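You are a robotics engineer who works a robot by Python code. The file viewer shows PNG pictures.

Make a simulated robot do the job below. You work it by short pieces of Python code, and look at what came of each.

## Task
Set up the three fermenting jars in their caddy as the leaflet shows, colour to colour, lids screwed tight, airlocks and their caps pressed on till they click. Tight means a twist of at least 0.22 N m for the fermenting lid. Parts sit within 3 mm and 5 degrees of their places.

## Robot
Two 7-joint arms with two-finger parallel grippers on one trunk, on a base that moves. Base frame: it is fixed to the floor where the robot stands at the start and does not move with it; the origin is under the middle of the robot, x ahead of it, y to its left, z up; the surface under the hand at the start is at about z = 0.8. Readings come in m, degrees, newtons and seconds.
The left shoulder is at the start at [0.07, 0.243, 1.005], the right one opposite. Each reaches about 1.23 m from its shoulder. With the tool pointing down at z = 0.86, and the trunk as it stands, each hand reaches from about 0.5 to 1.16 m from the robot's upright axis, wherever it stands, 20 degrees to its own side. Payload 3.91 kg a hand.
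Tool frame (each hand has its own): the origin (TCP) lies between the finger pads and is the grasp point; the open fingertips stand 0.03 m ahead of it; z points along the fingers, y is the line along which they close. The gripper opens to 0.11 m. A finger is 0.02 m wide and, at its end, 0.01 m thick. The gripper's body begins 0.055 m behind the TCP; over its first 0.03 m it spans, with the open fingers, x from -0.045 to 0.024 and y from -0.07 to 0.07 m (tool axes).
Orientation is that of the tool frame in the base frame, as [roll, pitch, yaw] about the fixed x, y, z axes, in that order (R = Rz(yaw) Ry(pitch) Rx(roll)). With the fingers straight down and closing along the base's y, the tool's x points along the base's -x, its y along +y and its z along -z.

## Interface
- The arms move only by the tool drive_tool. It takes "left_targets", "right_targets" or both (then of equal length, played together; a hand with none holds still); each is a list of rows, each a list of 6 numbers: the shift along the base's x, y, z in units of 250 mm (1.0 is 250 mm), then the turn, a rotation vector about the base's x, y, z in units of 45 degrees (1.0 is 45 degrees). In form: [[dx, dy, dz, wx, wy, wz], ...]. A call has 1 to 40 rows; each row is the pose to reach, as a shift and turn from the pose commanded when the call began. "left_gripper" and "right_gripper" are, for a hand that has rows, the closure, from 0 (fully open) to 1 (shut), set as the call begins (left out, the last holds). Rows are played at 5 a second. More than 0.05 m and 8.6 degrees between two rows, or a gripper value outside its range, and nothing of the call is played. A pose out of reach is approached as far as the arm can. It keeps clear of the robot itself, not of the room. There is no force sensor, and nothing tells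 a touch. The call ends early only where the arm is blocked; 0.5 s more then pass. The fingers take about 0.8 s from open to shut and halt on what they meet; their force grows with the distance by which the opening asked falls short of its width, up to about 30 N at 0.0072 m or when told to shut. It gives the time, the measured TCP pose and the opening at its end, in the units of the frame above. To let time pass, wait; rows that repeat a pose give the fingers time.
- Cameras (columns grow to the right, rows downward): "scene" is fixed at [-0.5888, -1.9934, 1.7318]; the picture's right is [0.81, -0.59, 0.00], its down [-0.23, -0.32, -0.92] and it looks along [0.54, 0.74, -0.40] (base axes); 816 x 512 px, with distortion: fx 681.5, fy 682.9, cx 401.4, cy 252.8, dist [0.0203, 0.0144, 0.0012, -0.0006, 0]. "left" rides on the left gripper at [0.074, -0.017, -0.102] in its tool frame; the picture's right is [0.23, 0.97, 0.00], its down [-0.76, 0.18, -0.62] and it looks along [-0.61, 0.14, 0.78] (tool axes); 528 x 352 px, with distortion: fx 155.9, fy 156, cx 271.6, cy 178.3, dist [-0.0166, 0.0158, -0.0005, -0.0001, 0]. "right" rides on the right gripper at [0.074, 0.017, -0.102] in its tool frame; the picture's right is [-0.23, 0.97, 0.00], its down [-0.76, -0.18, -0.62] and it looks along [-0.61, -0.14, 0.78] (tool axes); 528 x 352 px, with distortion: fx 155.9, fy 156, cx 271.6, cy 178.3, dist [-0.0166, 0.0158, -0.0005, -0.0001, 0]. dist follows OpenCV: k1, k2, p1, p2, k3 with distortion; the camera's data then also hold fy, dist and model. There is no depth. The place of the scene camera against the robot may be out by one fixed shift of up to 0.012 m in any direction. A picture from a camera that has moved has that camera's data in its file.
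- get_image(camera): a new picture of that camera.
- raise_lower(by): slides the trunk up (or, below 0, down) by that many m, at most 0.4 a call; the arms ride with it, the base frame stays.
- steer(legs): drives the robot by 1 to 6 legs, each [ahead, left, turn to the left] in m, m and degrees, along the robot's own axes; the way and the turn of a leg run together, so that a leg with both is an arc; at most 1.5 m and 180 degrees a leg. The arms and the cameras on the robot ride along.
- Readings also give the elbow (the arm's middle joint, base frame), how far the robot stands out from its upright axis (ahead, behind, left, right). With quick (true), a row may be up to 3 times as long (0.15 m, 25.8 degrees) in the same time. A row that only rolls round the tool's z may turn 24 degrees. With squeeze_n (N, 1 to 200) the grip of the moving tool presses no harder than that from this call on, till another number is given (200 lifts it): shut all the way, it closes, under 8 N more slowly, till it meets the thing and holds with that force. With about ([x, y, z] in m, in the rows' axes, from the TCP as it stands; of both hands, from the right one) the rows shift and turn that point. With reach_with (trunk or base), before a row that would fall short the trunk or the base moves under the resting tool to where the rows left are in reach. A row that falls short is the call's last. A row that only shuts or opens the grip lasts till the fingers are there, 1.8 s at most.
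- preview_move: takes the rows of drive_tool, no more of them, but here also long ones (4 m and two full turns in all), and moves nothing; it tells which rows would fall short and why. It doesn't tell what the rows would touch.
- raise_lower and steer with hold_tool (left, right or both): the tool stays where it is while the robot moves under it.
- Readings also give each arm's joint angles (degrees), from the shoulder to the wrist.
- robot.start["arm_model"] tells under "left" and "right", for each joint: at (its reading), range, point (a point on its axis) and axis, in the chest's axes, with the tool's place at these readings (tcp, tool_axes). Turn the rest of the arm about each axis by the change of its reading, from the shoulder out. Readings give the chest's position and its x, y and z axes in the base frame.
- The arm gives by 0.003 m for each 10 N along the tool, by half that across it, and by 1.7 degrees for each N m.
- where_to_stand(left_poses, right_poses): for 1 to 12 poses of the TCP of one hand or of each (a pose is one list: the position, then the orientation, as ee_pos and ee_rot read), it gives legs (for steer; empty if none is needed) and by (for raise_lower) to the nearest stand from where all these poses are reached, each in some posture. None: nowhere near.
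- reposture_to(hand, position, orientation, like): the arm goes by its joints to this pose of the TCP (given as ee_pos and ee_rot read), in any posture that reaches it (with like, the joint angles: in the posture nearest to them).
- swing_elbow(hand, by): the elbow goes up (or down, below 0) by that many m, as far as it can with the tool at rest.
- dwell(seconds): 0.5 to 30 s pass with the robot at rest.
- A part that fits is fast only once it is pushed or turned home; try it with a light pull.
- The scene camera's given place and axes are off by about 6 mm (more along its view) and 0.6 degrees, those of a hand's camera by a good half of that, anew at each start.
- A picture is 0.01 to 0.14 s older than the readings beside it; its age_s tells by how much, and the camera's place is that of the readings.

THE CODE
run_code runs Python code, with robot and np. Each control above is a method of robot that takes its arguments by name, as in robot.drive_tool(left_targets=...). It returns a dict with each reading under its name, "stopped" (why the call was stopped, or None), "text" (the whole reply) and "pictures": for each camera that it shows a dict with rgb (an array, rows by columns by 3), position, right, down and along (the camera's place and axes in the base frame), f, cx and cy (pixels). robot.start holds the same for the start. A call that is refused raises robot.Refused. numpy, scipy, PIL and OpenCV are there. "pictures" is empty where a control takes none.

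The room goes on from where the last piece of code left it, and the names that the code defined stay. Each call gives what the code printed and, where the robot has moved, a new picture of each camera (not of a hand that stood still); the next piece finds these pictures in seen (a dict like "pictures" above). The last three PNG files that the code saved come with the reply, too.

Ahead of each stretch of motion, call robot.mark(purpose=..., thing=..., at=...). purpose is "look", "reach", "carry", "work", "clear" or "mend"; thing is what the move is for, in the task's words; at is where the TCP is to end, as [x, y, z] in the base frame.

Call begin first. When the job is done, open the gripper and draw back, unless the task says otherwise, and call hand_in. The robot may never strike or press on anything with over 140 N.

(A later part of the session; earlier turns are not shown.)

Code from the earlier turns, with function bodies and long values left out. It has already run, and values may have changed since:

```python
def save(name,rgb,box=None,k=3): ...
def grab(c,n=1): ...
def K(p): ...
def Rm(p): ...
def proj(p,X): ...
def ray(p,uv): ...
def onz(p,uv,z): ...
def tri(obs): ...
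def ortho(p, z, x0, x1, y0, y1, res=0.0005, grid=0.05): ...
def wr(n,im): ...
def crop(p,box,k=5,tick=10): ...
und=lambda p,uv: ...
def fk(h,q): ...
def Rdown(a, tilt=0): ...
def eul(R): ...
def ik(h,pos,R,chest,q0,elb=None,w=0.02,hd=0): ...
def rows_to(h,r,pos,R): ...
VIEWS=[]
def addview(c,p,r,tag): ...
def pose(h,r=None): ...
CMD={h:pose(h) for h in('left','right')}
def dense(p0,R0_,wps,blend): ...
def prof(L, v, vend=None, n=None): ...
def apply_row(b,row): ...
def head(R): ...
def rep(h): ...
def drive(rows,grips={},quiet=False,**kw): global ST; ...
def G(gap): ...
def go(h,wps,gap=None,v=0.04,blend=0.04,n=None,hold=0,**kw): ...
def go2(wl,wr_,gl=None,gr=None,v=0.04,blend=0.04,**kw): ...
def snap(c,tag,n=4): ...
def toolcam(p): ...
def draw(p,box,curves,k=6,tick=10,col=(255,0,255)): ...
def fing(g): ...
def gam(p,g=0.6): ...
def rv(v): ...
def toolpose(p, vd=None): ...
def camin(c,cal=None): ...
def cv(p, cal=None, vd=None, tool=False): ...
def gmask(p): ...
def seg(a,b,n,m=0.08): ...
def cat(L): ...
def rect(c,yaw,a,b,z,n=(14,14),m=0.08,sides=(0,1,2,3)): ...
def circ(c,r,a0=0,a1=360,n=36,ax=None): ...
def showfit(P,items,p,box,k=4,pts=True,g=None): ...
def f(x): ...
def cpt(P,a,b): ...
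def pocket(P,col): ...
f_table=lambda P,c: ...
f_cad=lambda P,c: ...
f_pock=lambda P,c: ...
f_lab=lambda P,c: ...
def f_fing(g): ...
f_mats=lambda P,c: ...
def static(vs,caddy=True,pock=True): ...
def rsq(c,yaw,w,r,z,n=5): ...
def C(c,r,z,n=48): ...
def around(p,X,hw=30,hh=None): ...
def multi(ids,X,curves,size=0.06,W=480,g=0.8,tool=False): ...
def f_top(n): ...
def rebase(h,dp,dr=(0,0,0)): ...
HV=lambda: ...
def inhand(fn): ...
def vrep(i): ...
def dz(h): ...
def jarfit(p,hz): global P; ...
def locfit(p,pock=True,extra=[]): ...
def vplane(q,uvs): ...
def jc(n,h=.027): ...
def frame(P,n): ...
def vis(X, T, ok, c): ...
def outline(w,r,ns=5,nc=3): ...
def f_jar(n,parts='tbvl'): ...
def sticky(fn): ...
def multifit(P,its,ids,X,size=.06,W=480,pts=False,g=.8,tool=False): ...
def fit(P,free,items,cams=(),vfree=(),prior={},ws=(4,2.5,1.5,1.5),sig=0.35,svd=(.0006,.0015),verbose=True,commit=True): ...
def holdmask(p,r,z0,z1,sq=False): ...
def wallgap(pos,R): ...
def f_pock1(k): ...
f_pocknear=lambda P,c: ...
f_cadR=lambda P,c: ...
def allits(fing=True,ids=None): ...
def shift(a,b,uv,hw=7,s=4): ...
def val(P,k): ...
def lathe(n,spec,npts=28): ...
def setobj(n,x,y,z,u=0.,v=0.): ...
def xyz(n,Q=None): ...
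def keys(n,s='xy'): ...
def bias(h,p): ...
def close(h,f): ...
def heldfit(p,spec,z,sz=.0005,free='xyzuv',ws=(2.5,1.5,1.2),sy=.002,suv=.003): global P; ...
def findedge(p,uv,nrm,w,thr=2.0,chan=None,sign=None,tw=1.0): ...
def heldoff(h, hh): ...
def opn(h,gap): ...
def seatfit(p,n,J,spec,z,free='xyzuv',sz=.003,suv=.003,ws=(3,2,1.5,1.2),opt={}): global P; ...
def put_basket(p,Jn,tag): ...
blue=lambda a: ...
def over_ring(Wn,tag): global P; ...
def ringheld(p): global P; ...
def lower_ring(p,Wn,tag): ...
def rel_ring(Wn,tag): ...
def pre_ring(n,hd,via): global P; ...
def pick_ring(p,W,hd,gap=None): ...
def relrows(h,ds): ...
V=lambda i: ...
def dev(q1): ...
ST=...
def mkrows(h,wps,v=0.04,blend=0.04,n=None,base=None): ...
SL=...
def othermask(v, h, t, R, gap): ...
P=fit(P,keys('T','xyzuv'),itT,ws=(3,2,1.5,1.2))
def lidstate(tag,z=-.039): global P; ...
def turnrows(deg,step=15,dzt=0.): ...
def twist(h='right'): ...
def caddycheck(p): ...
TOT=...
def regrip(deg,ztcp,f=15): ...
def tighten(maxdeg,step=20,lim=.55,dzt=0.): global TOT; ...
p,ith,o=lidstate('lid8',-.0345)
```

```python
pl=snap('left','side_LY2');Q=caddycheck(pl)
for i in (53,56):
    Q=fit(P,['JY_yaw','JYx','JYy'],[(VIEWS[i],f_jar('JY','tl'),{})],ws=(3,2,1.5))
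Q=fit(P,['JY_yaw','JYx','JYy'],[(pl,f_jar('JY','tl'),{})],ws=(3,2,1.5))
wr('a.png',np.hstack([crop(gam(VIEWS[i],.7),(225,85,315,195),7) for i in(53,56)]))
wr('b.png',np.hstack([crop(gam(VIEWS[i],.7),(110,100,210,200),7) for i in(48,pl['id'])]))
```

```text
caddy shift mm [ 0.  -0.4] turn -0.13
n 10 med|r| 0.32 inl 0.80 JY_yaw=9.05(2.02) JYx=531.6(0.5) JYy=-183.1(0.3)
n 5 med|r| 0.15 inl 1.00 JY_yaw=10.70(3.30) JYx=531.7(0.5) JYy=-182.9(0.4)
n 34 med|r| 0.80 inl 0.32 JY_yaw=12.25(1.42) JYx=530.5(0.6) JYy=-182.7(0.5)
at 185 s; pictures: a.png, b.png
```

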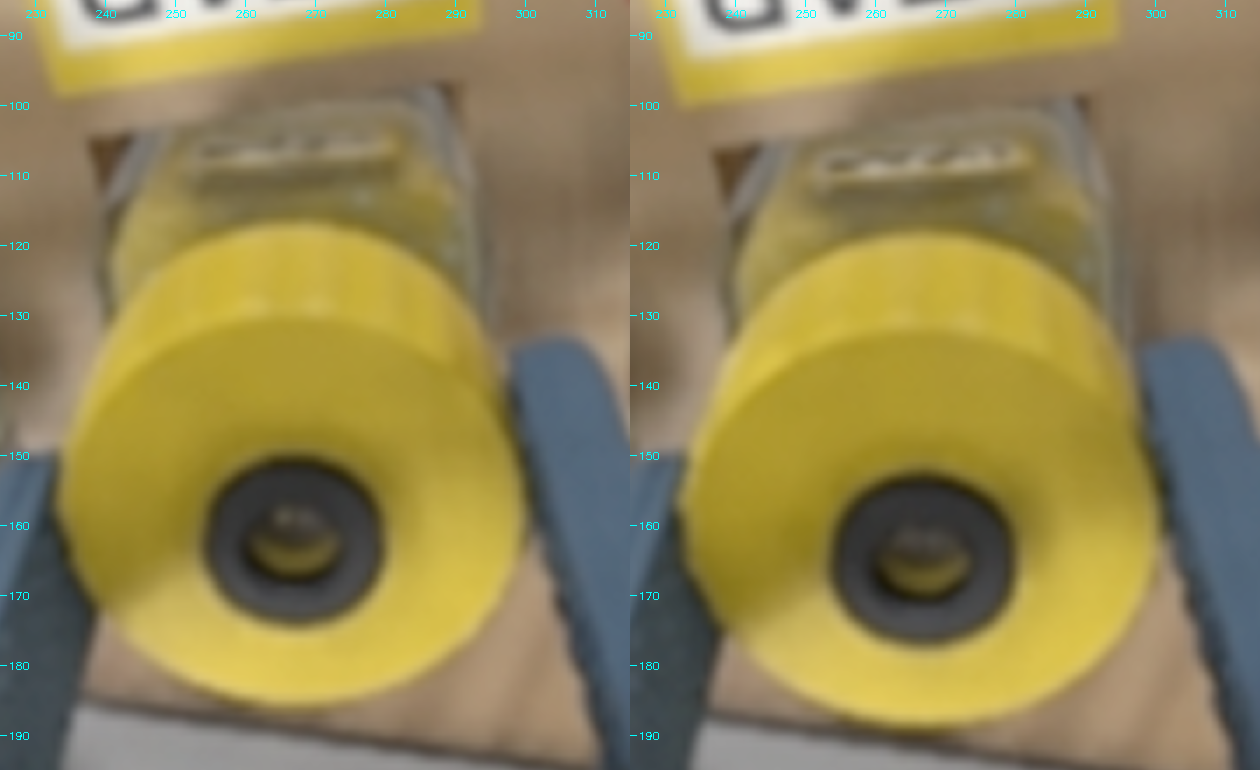

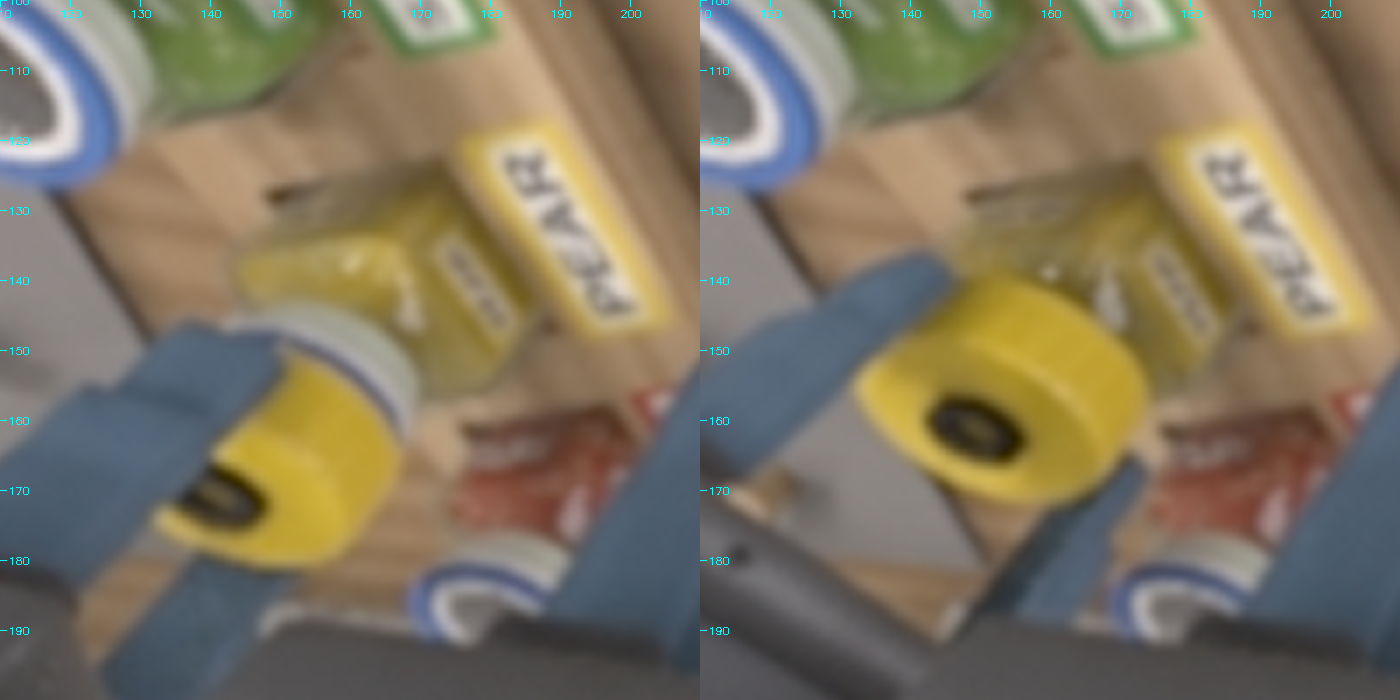

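```python
regrip(180,.9220)
p,ith,o=lidstate('lid9',-.0335);print('twist0',twist())
tighten(90,15,.45,-.001)
p,ith,o=lidstate('lid10',-.0335);caddycheck(p)
pl=snap('left','side_LY3');Q=caddycheck(pl)
wr('a.png',np.hstack([crop(gam(VIEWS[i],.7),(225,85,315,195),7) for i in(p['id']-1,p['id'])]))
```

```text
right t 189.8 p [ 0.5317 -0.1833  0.9227] hd 110.00 zax [-0.0045  0.0021] gap 0.0559 | meas-cmd mm [-0.5  0.1  0.7] deg [0.12 0.26 0.  ] | q [ 94.   6. -97.  99.  92. -82. -17.] el [ 0.51 -0.69  1.18] 
n 58 med|r| 0.14 inl 0.83 
58 lid9 fit-reading [ 0.5  0.  -0.1] fit-campose [-0.5  0.2  1.2] tool [ 0.5322 -0.1833  0.9226] hd 110.04 tilt [-0.3   0.03]
n 80 med|r| 0.09 inl 0.89 hx=-0.9(0.2) hy=0.4(0.2) hz=-33.4(0.3) hu=0.7(0.4)deg hv=-0.5(0.6)deg
lid base [ 0.532  -0.1843  0.8892] true-cmd mm [-0.   0.1  0.6] twist deg 0.04
twist0 0.00034906585046968797
total 535 twist -0.40 dz 0.2 j7 -1.8 gap 0.0554
total 550 twist 0.40 dz -0.1 j7 12.7 gap 0.0559
total 565 twist 0.60 dz -0.4 j7 27.2 gap 0.0566
n 63 med|r| 0.11 inl 1.00 
59 lid10 fit-reading [-0.1  0.2  0.8] fit-campose [-0.7  1.5 -0.7] tool [ 0.5314 -0.1831  0.9214] hd 65.80 tilt [-0.23 -0.13]
n 80 med|r| 0.13 inl 0.82 hx=-1.3(0.2) hy=0.4(0.3) hz=-32.7(0.4) hu=0.1(0.5)deg hv=-0.5(0.6)deg
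lid base [ 0.5303 -0.1841  0.8886] true-cmd mm [-0.8  0.3  0.4] twist deg 0.80
caddy shift mm [ 0.2 -0. ] turn -0.18
caddy shift mm [-0.  -0.2] turn -0.10
at 192 s; pictures: scene, right, a.png
```

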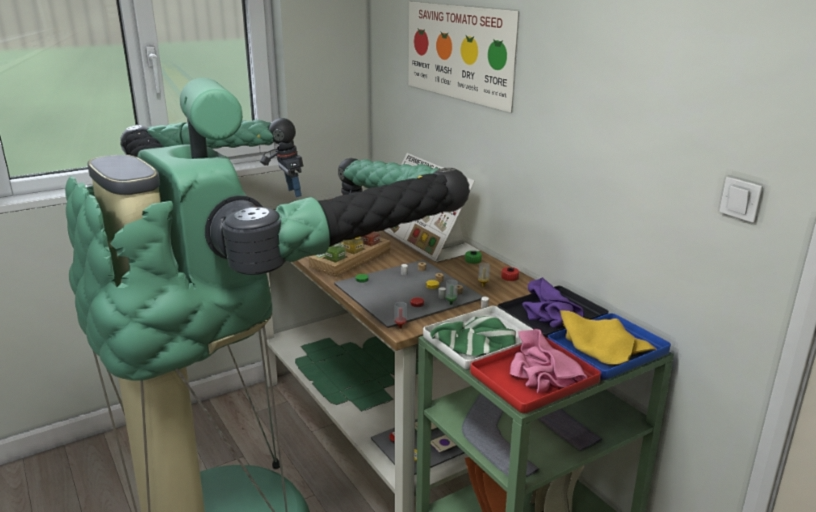

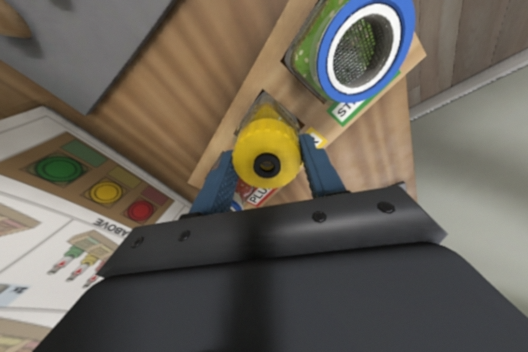

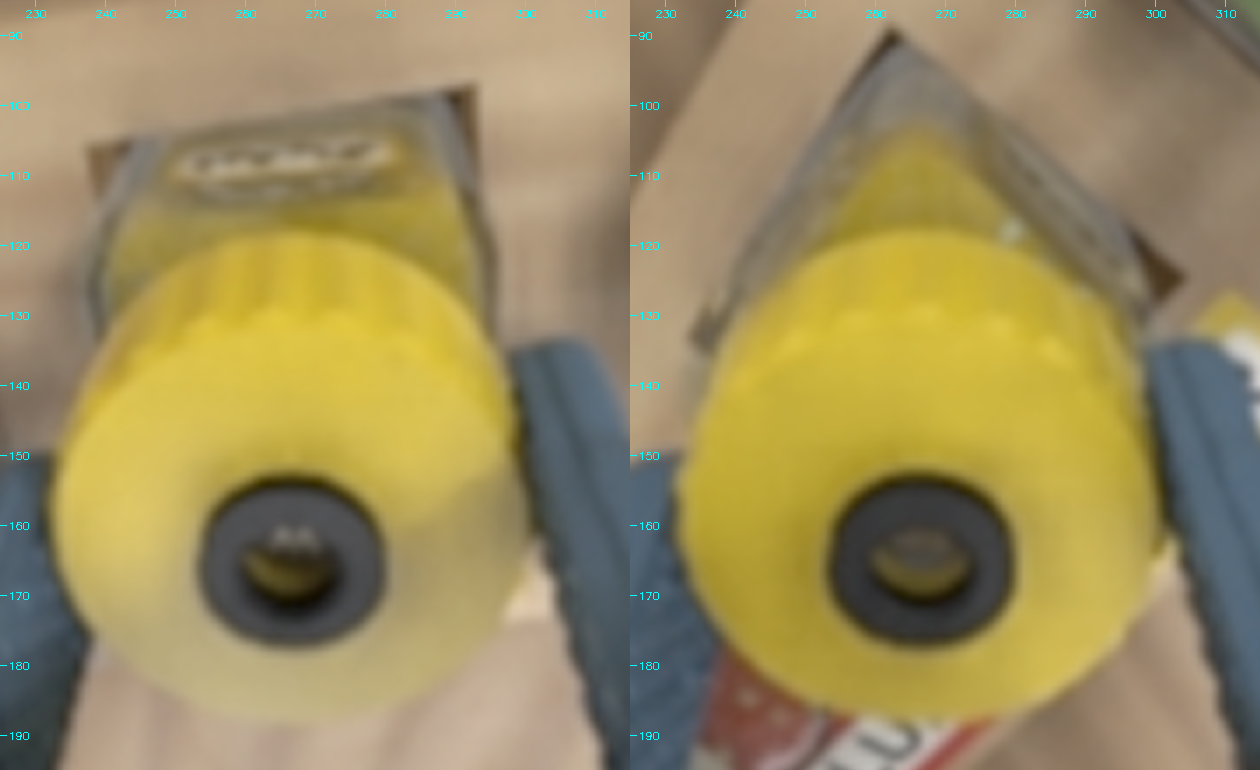

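```python
def jaryaw(n,views):
    Q=dict(P);Q[n+'_yaw']=13.
    Q=fit(Q,[n+'_yaw',n+'x',n+'y'],[(v,f_jar(n,'tl'),o) for v,o in views],ws=(2.5,2,1.5,1.2),prior={n+'x':(P[n+'x'],.001),n+'y':(P[n+'y'],.001)});return Q
drive({'right':turnrows(-5.5,8)})
p,ith,o=lidstate('lid11',-.0335)
pl=snap('left','side_LY4');locfit(pl,False)
t,R=toolpose(p)
wr('b.png',np.hstack([crop(gam(VIEWS[i],.7),(135,110,205,170),7) for i in(48,pl['id']-2,pl['id'])]))
wr('a.png',np.hstack([crop(gam(VIEWS[i],.7),(225,85,315,195),7) for i in(p['id']-2,p['id'])]))
for i in(57,pl['id']-2,pl['id']): print(shift(VIEWS[48],VIEWS[i],(177,140),6,3))
```

```text
right t 192.7 p [ 0.5313 -0.1828  0.9206] hd 70.20 zax [-0.0022 -0.0011] gap 0.0561 | meas-cmd mm [-0.9  0.6 -0.4] deg [-0.06  0.13 -0.3 ] | q [ 93.   6. -98. 100.  92. -82.  23.] el [ 0.51 -0.68  1.19] 
n 63 med|r| 0.08 inl 0.95 
61 lid11 fit-reading [ 0.7 -0.6  0.7] fit-campose [-0.4  0.5  1.7] tool [ 0.532  -0.1834  0.9213] hd 70.20 tilt [-0.13 -0.12]
n 80 med|r| 0.14 inl 0.84 hx=-1.2(0.2) hy=0.4(0.3) hz=-32.9(0.4) hu=0.4(0.5)deg hv=-0.5(0.6)deg
lid base [ 0.5311 -0.1845  0.8884] true-cmd mm [-0.2  0.   0.3] twist deg -0.30
n 199 med|r| 0.14 inl 0.89 
62 side_LY4 fit-reading [-0.5 -0.8  0.7] fit-campose [-0.4  0.9  0.2] tool [0.4296 0.0303 1.0301] hd -9.94 tilt [ 7.89 -1.49]
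(np.float64(0.625), np.float64(0.75), 0.88)
(np.float64(0.625), np.float64(0.625), 0.86)
(np.float64(0.0), np.float64(0.0), 0.89)
at 193 s; pictures: scene, right, b.png, a.png
```

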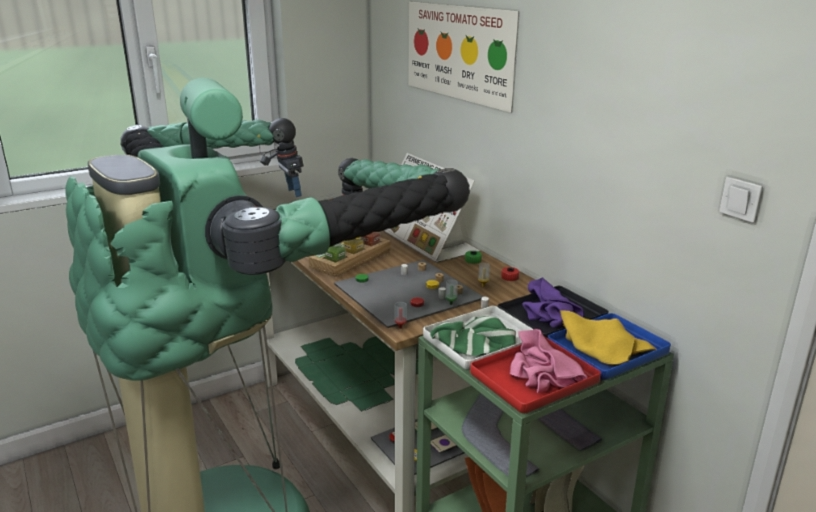

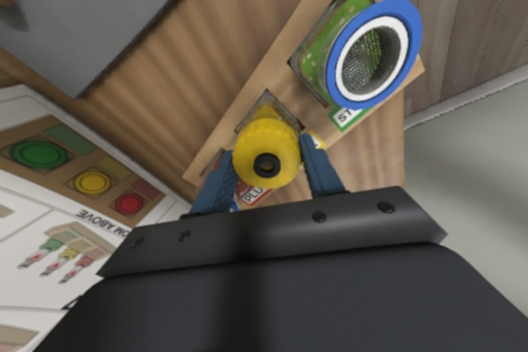

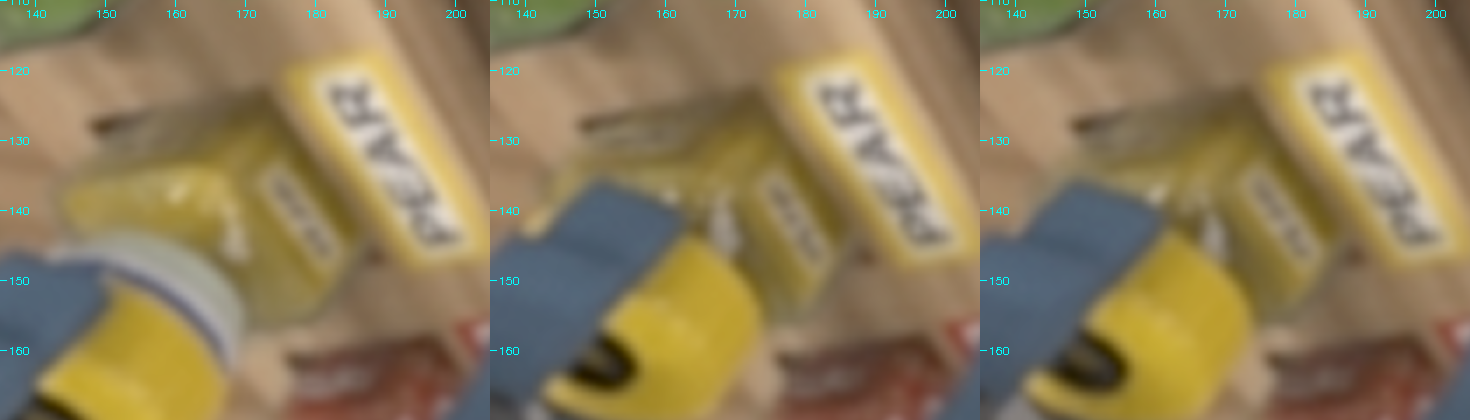

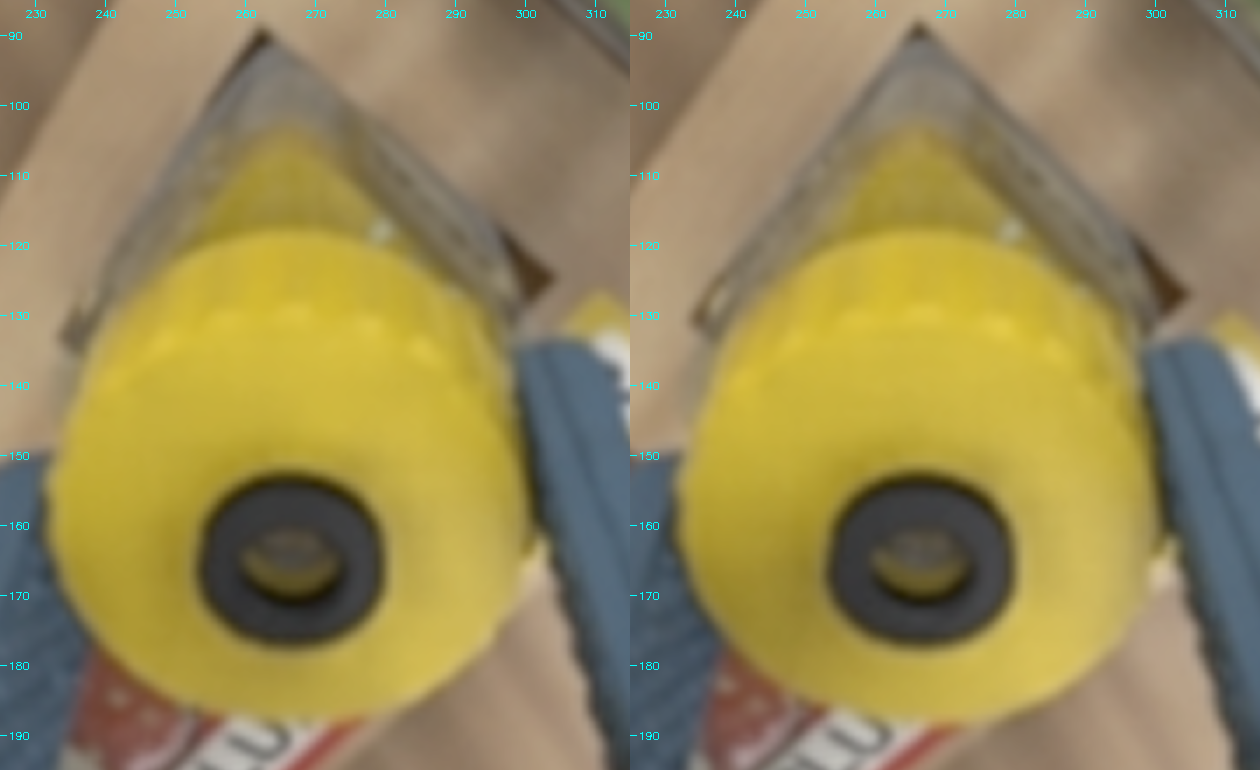

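```python
print('Yair tip',tri([(V(0),(483.3,285)),(V(46),(119,193.5)),(V(44),(74,182.5))]))
print('Yair tube top',tri([(V(0),(483.8,268)),(V(46),(84.5,223.5)),(V(44),(53,198))]))
wr('a.png',np.vstack([multi([0,44,46,47],[.765,-.595,.84],[],.065,400),multi([0,4,45,55],[.59,-.64,.845],[],.065,400),multi([0,2,4,45],[.385,-.655,.84],[],.065,400)]))
wr('b.png',np.vstack([ortho(V(i),.8,.72,1.02,-.8,-.3,.0005,.025) for i in(0,55)]))
```

```text
Yair tip (array([ 0.7536, -0.5918,  0.8001]), [array([-0.2,  0.5]), array([0.2, 0.1]), array([-0.3,  0.5])])
Yair tube top (array([ 0.7528, -0.5916,  0.8599]), [array([-0. ,  0.1]), array([0.5, 0.1]), array([-0.3,  0.1])])
at 193 s; pictures: a.png, b.png
```

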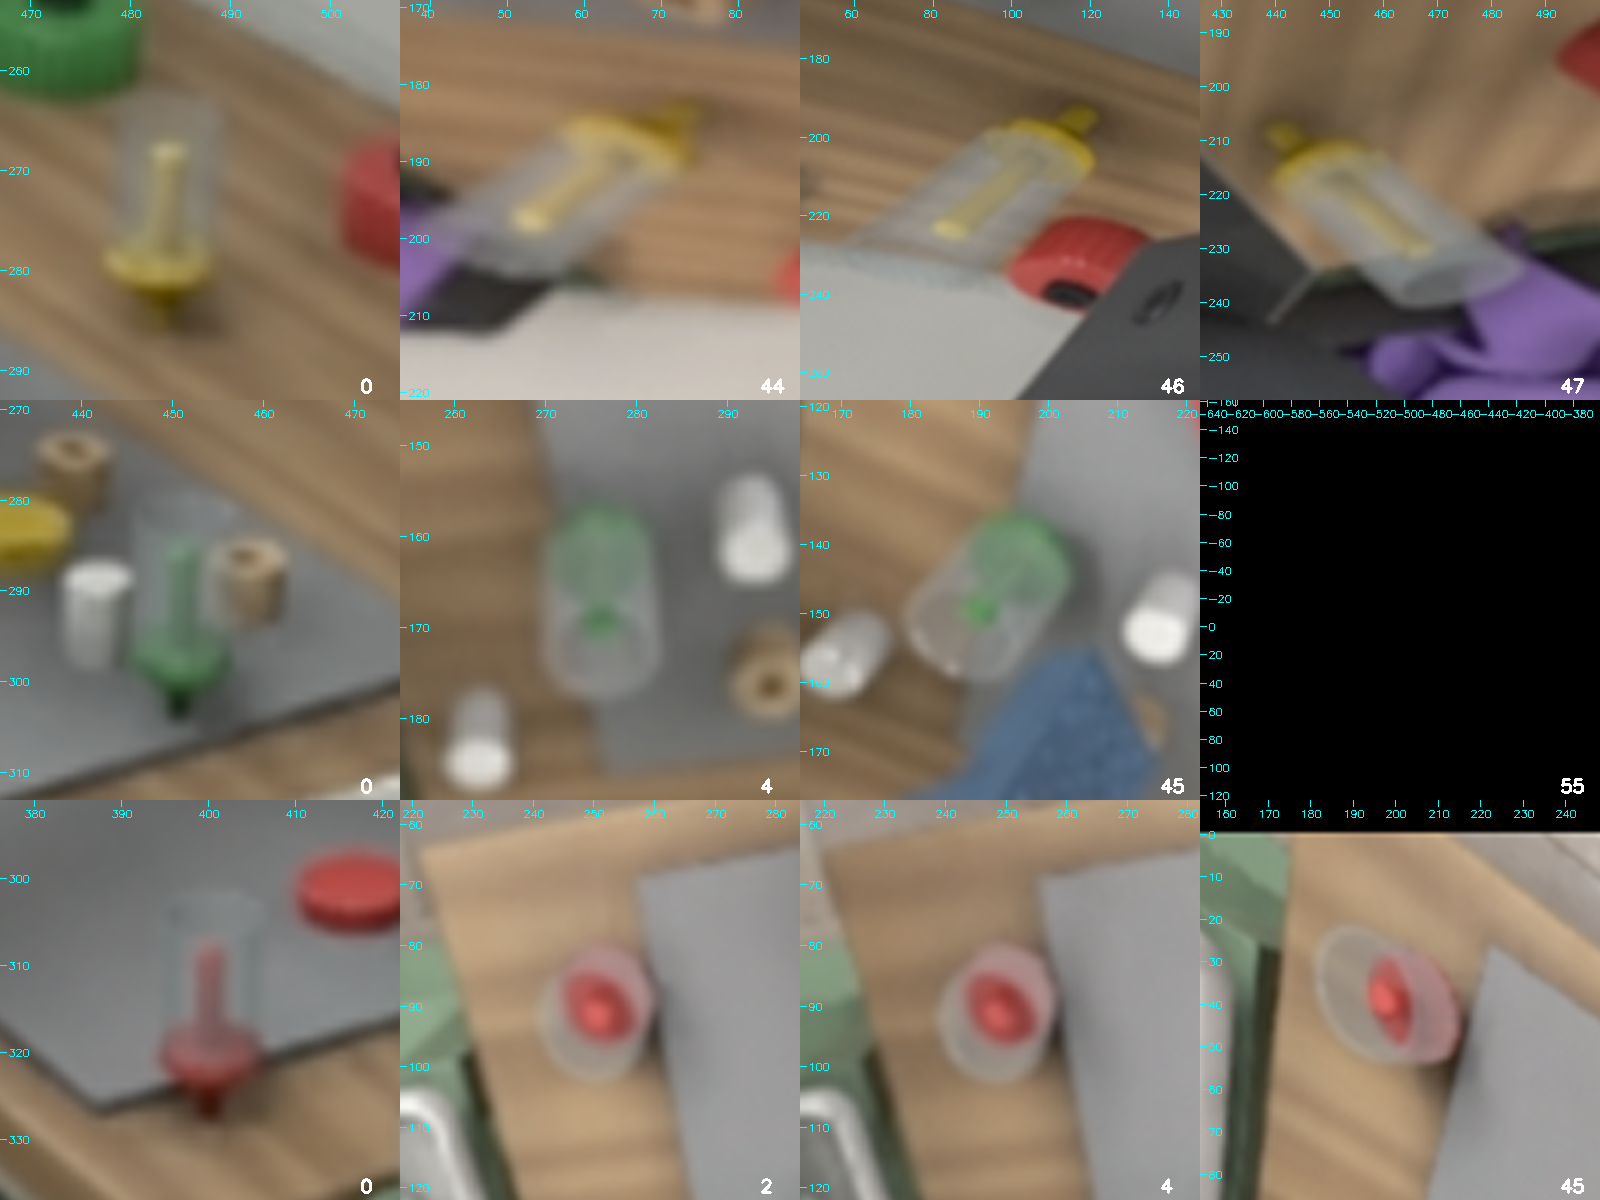

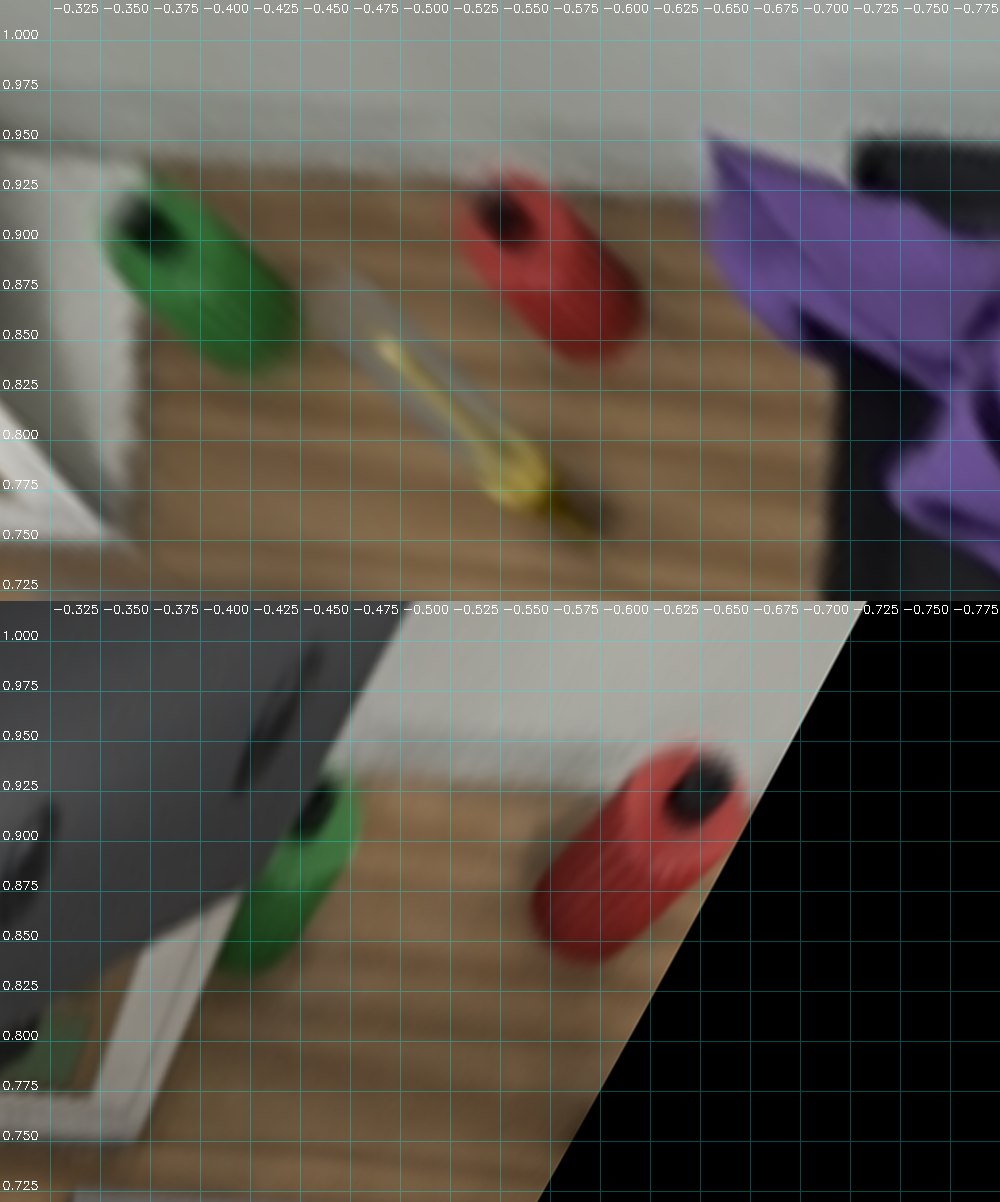

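```python
setobj('TY',.5318,-.1837,.8882)
robot.mark(purpose='clear',thing='yellow fermenting lid',at=list(CMD['right'][0]+[0,0,.05]))
opn('right',.076)
c0=CMD['right'][0];W=xyz('LR')
robot.mark(purpose='reach',thing='red fermenting lid',at=list(W+[0,0,.033]))
wps=[(c0+[0,0,.06],None),([.70,-.49,.985],Rdown(25)),(W+[0,0,.16],Rdown(-4)),(W+[0,0,.09],None)]
print(robot.preview_move(right_targets=mkrows('right',wps,blend=.035))['text'])
go('right',wps,blend=.035)
p=snap('right','pre_LR')
it=[(p,lathe('LR',SL,40),{})]
P=fit(P,keys('LR','xy'),it,ws=(3,2,1.5,1.2));print(bias('right',p))
wr('a.png',showfit(P,it+[(p,lathe('LG',SL),{})],p,(130,0,528,240),4,False))
```

```text
every row is in reach
right t 197.4 p [ 0.8676 -0.5932  0.8898] hd -4.10 zax [-0.0017  0.0001] gap 0.0761 | meas-cmd mm [ 1.2  0.3 -0.2] deg [ 0.01  0.1  -0.1 ] | q [  92.   29. -101.   71.   95.  -80.   45.] el [ 0.46 -0.89  1.17] 
n 89 med|r| 0.24 inl 0.91 LRx=867.7(0.1) LRy=-595.0(0.1)
[ 0.0008 -0.0001  0.0003]
at 197 s; pictures: scene, right, a.png
```

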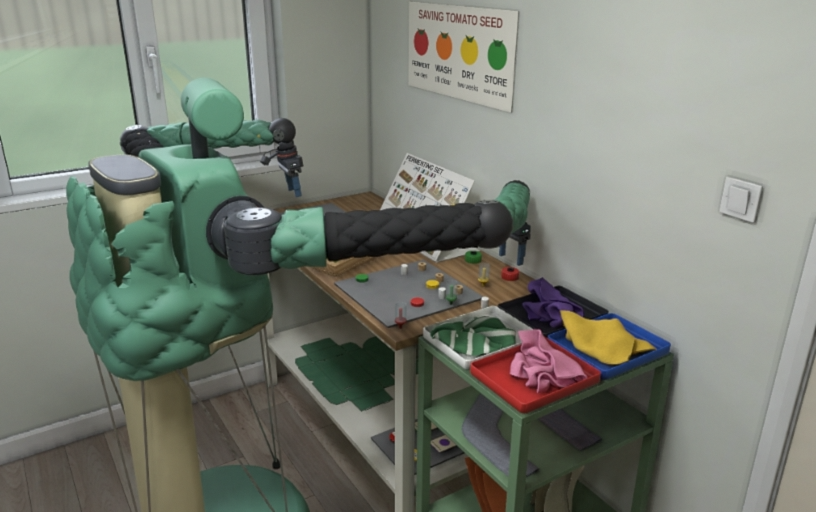

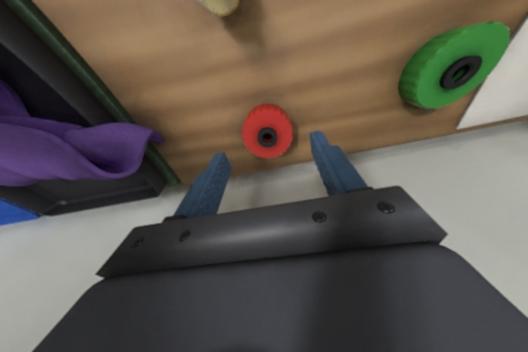

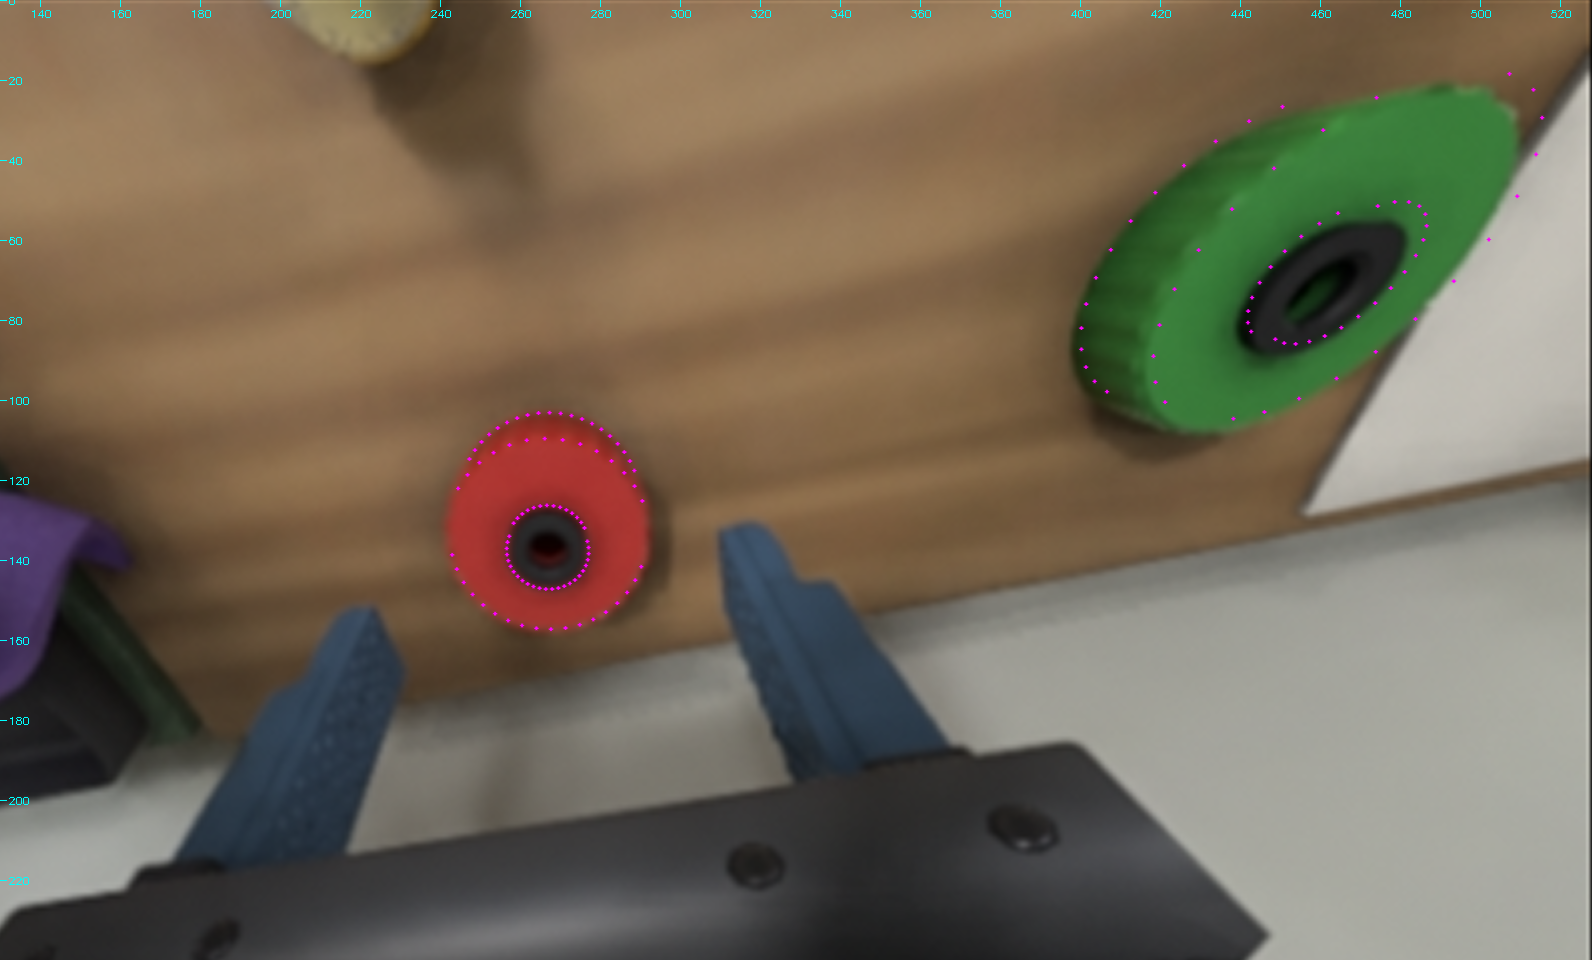

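```python
b=bias('right',p)
go('right',[(xyz('LR')+[0,0,.033]-b,None)],v=0.025)
close('right',24)
p=snap('right','grip_LR');setobj('h',0,0,-.033);heldfit(p,SL,-.033,.004)
robot.mark(purpose='carry',thing='red fermenting lid',at=[P['WRx'],P['WRy'],0.925])
c0=CMD['right'][0];J=np.array([.6155,-.1606])
wps=[(c0+[-.005,0,.11],None),([.71,-.49,.985],Rdown(65)),([.625,-.28,.985],Rdown(170)),([*J,.98],Rdown(230)),([*J,.952],Rdown(238))]
pv=robot.preview_move(right_targets=mkrows('right',wps,v=.044))['text'];print(pv)
if pv.startswith('every'):
    go('right',wps,v=.044)
    p,ith,o=lidstate('pre_LRJ',-.034)
    wr('a.png',showfit(P,static([p],pock=False)+ith,p,(60,0,500,230),3.5,False))
```

```text
right t 198.8 p [ 0.8666 -0.5945  0.8322] hd -4.10 zax [-0.0017  0.0001] gap 0.0761 | meas-cmd mm [-0.3  0.4 -0.5] deg [ 0.01  0.1  -0.1 ] | q [  88.   28. -101.   69.   92.  -78.   45.] el [ 0.46 -0.89  1.13] 
right t 200.0 p [ 0.8662 -0.5941  0.8325] hd -4.00 zax [-0.0036 -0.0015] gap 0.0554 | meas-cmd mm [-0.7  0.8 -0.2] deg [-0.09  0.21  0.  ] | q [  89.   28. -102.   69.   93.  -77.   45.] el [ 0.47 -0.89  1.14] 
n 53 med|r| 0.09 inl 0.89 hx=-0.5(0.3) hy=0.3(0.3) hz=-32.4(0.4) hu=0.9(0.5)deg hv=-0.3(0.7)deg
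every row is in reach
right t 207.8 p [ 0.6163 -0.1604  0.9516] hd -122.10 zax [-0.0009 -0.0015] gap 0.0556 | meas-cmd mm [ 0.8  0.2 -0.4] deg [-0.08  0.05 -0.1 ] | q [  92.    3.  -94.   87.   92.  -86. -154.] el [ 0.51 -0.66  1.18] 
n 78 med|r| 0.13 inl 0.92 
65 pre_LRJ fit-reading [-0.   0.6  0.5] fit-campose [-0.5  0.4  0.8] tool [ 0.6163 -0.1598  0.9521] hd -122.08 tilt [0.04 0.05]
n 80 med|r| 0.17 inl 0.80 hx=0.3(0.3) hy=0.1(0.3) hz=-33.1(0.4) hu=0.1(0.5)deg hv=-0.2(0.6)deg
lid base [ 0.6163 -0.16    0.919 ] true-cmd mm [0.8 0.8 0.1] twist deg -0.08
at 208 s; pictures: scene, right, a.png
```

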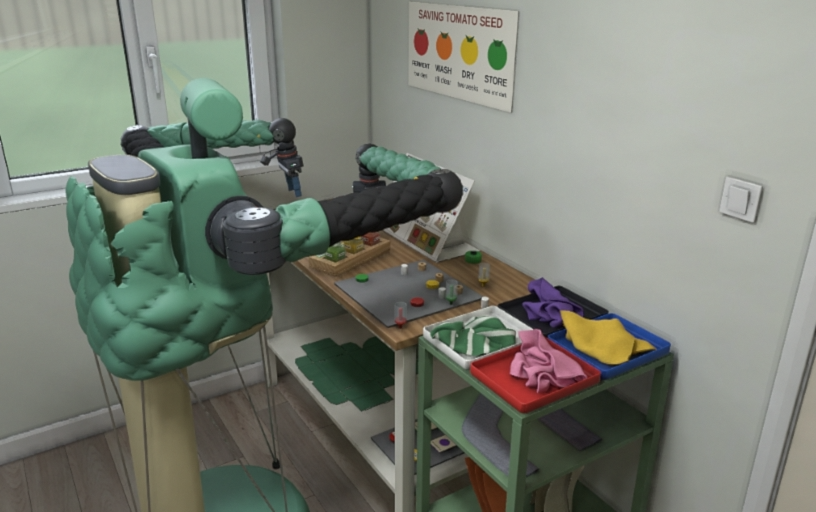

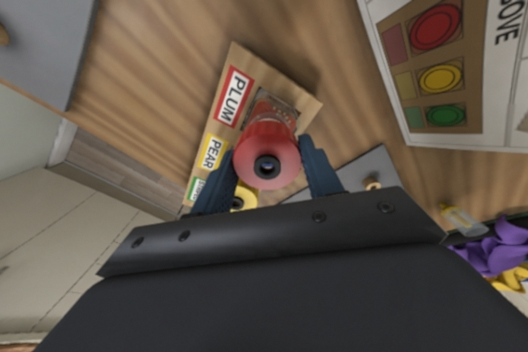

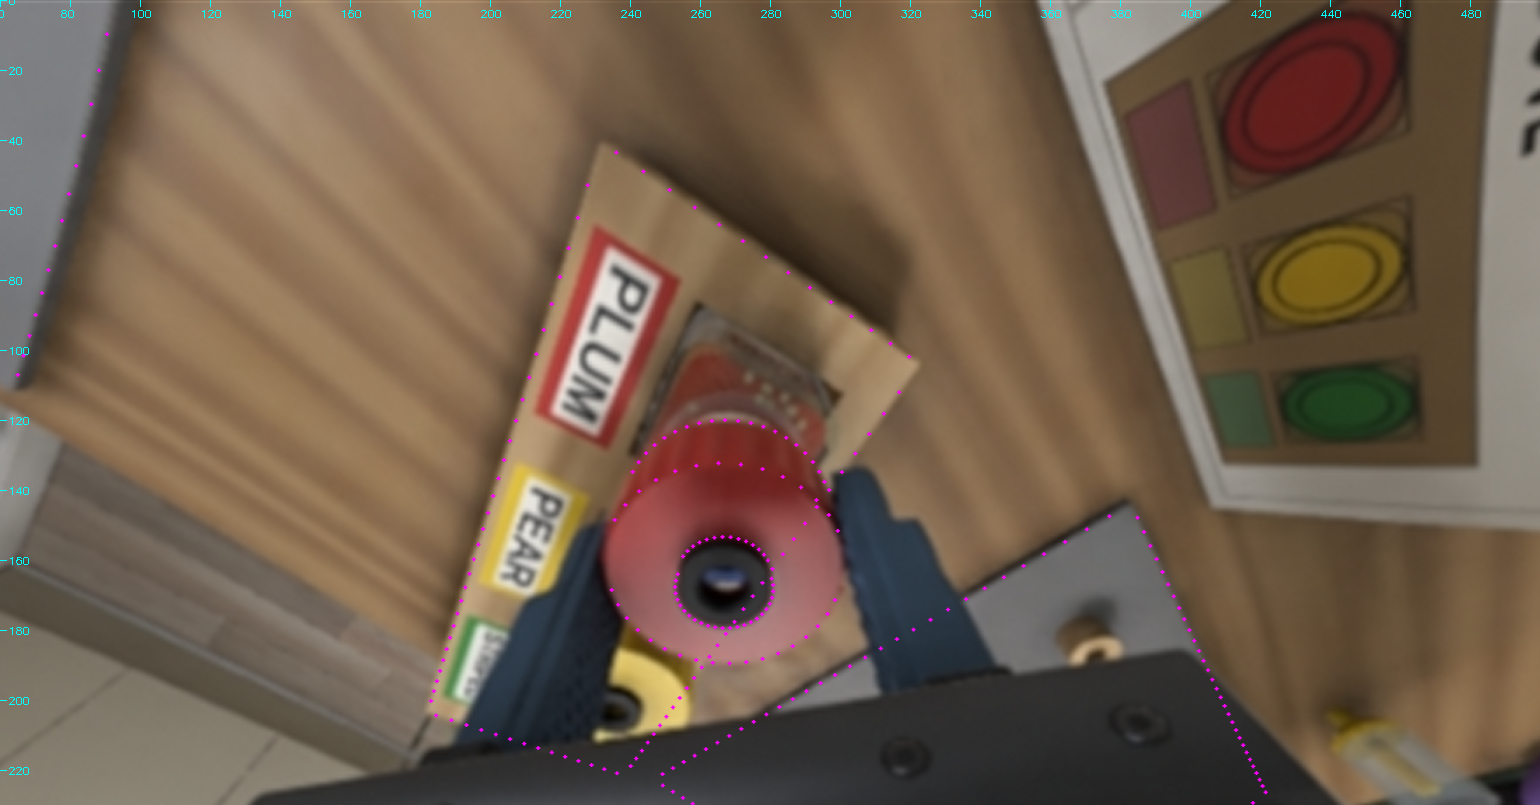

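```python
tg=CMD['right'][0]+[-.001,.0002,0]
go('right',[([*tg[:2],.945],None),([*tg[:2],.934],None)],v=.007)
assert dz('right')<2.2
go('right',[([*tg[:2],.9245],None)],v=.005,squeeze_n=18)
p,ith,o=lidstate('lidR1',-.033)
assert o[2]<.896 and dz('right')>1.2
robot.mark(purpose='work',thing='red fermenting lid',at=list(CMD['right'][0]))
drive({'right':turnrows(316,17)});TOT=316
p,ith,o=lidstate('lidR2',-.033);caddycheck(p)
```

```text
right t 209.0 p [ 0.6153 -0.1603  0.9333] hd -122.20 zax [0.0024 0.0005] gap 0.0556 | meas-cmd mm [ 0.8  0.1 -0.7] deg [ 0.03 -0.14 -0.2 ] | q [  91.    3.  -94.   87.   91.  -86. -154.] el [ 0.51 -0.66  1.17] 
right t 210.1 p [ 0.6152 -0.1602  0.9273] hd -122.20 zax [-0.0043 -0.0035] gap 0.0558 | meas-cmd mm [0.7 0.2 2.8] deg [-0.2   0.24 -0.2 ] | q [  91.    3.  -94.   87.   91.  -86. -154.] el [ 0.51 -0.65  1.16] 
n 65 med|r| 0.10 inl 0.94 
66 lidR1 fit-reading [ 0.8  0.2 -0. ] fit-campose [0.4 0.8 0.7] tool [ 0.616  -0.16    0.9273] hd -122.16 tilt [-0.25 -0.11]
n 80 med|r| 0.12 inl 0.88 hx=-0.3(0.2) hy=0.0(0.3) hz=-32.4(0.3) hu=1.0(0.5)deg hv=0.0(0.6)deg
lid base [ 0.6161 -0.1598  0.8949] true-cmd mm [1.5 0.4 2.8] twist deg -0.16
right t 214.4 p [ 0.6145 -0.1604  0.9237] hd -78.10 zax [ 0.0038 -0.001 ] gap 0.0553 | meas-cmd mm [ 0.  -0.  -0.8] deg [-0.06 -0.22 -0.1 ] | q [ 92.   3. -97.  87.  92. -83. 162.] el [ 0.51 -0.65  1.17] 
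n 66 med|r| 0.10 inl 0.80 
67 lidR2 fit-reading [ 0.2  0.7 -0.2] fit-campose [0.3 1.  0.6] tool [ 0.6147 -0.1597  0.9235] hd -78.07 tilt [ 0.28 -0.03]
n 81 med|r| 0.09 inl 0.86 hx=-0.3(0.2) hy=0.1(0.2) hz=-32.1(0.3) hu=0.6(0.4)deg hv=0.2(0.6)deg
lid base [ 0.6148 -0.1593  0.8913] true-cmd mm [ 0.2  0.7 -1. ] twist deg -0.07
caddy shift mm [ 0.3 -0.8] turn -0.07
at 214 s; pictures: scene, right
```

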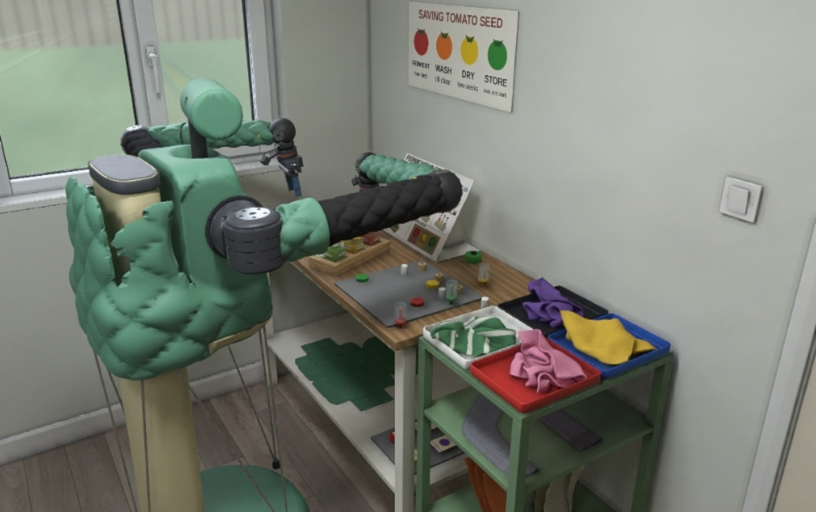

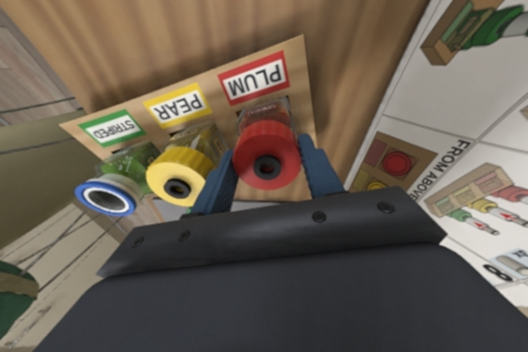

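```python
regrip(305,.9240)
def stroke(deg,down):
    global TOT
    rows=[[0.,0.,down/.25,0.,0.,-6/45]]+[[0.,0.,down/.25,0.,0.,r_[5]-6/45] for r_ in turnrows(deg-6,17)]
    drive({'right':rows});TOT+=deg
stroke(205,-.003)
print('twist',twist())
tighten(75,15,.45)
p,ith,o=lidstate('lidR3',-.033);caddycheck(p)
pl=snap('left','side_LR');Q=caddycheck(pl)
wr('a.png',crop(gam(p,.7),(205,75,335,195),7))
```

```text
right t 220.0 p [ 0.6147 -0.1606  0.9235] hd -133.00 zax [-0.0036 -0.0038] gap 0.0559 | meas-cmd mm [ 0.2 -0.2 -0.5] deg [-0.22  0.2  -0.  ] | q [  90.    3.  -94.   87.   90.  -86. -144.] el [ 0.51 -0.66  1.15] 
right t 223.1 p [ 0.6152 -0.1607  0.9212] hd 22.30 zax [ 0.0039 -0.0003] gap 0.0559 | meas-cmd mm [ 0.7 -0.3  0.2] deg [-0.02 -0.22  0.3 ] | q [ 91.   3. -95.  87.  90. -84.  62.] el [ 0.51 -0.66  1.16] 
twist 0.29982508630281673
total 536 twist 0.10 dz 0.1 j7 76.7 gap 0.0559
total 551 twist 0.60 dz 0.2 j7 91.0 gap 0.0559
n 103 med|r| 0.09 inl 0.93 
68 lidR3 fit-reading [ 0.2  0.7 -0.1] fit-campose [-0.8  1.2  1.9] tool [ 0.6155 -0.1603  0.9211] hd -7.30 tilt [ 0.12 -0.18]
n 78 med|r| 0.15 inl 0.95 hx=-0.9(0.3) hy=0.2(0.3) hz=-32.4(0.3) hu=0.1(0.4)deg hv=-0.2(0.6)deg
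lid base [ 0.6147 -0.1601  0.8887] true-cmd mm [1.  0.1 0.1] twist deg 0.69
caddy shift mm [0.2 0.1] turn -0.05
caddy shift mm [-0.1 -0.2] turn -0.15
at 225 s; pictures: scene, right, a.png
```

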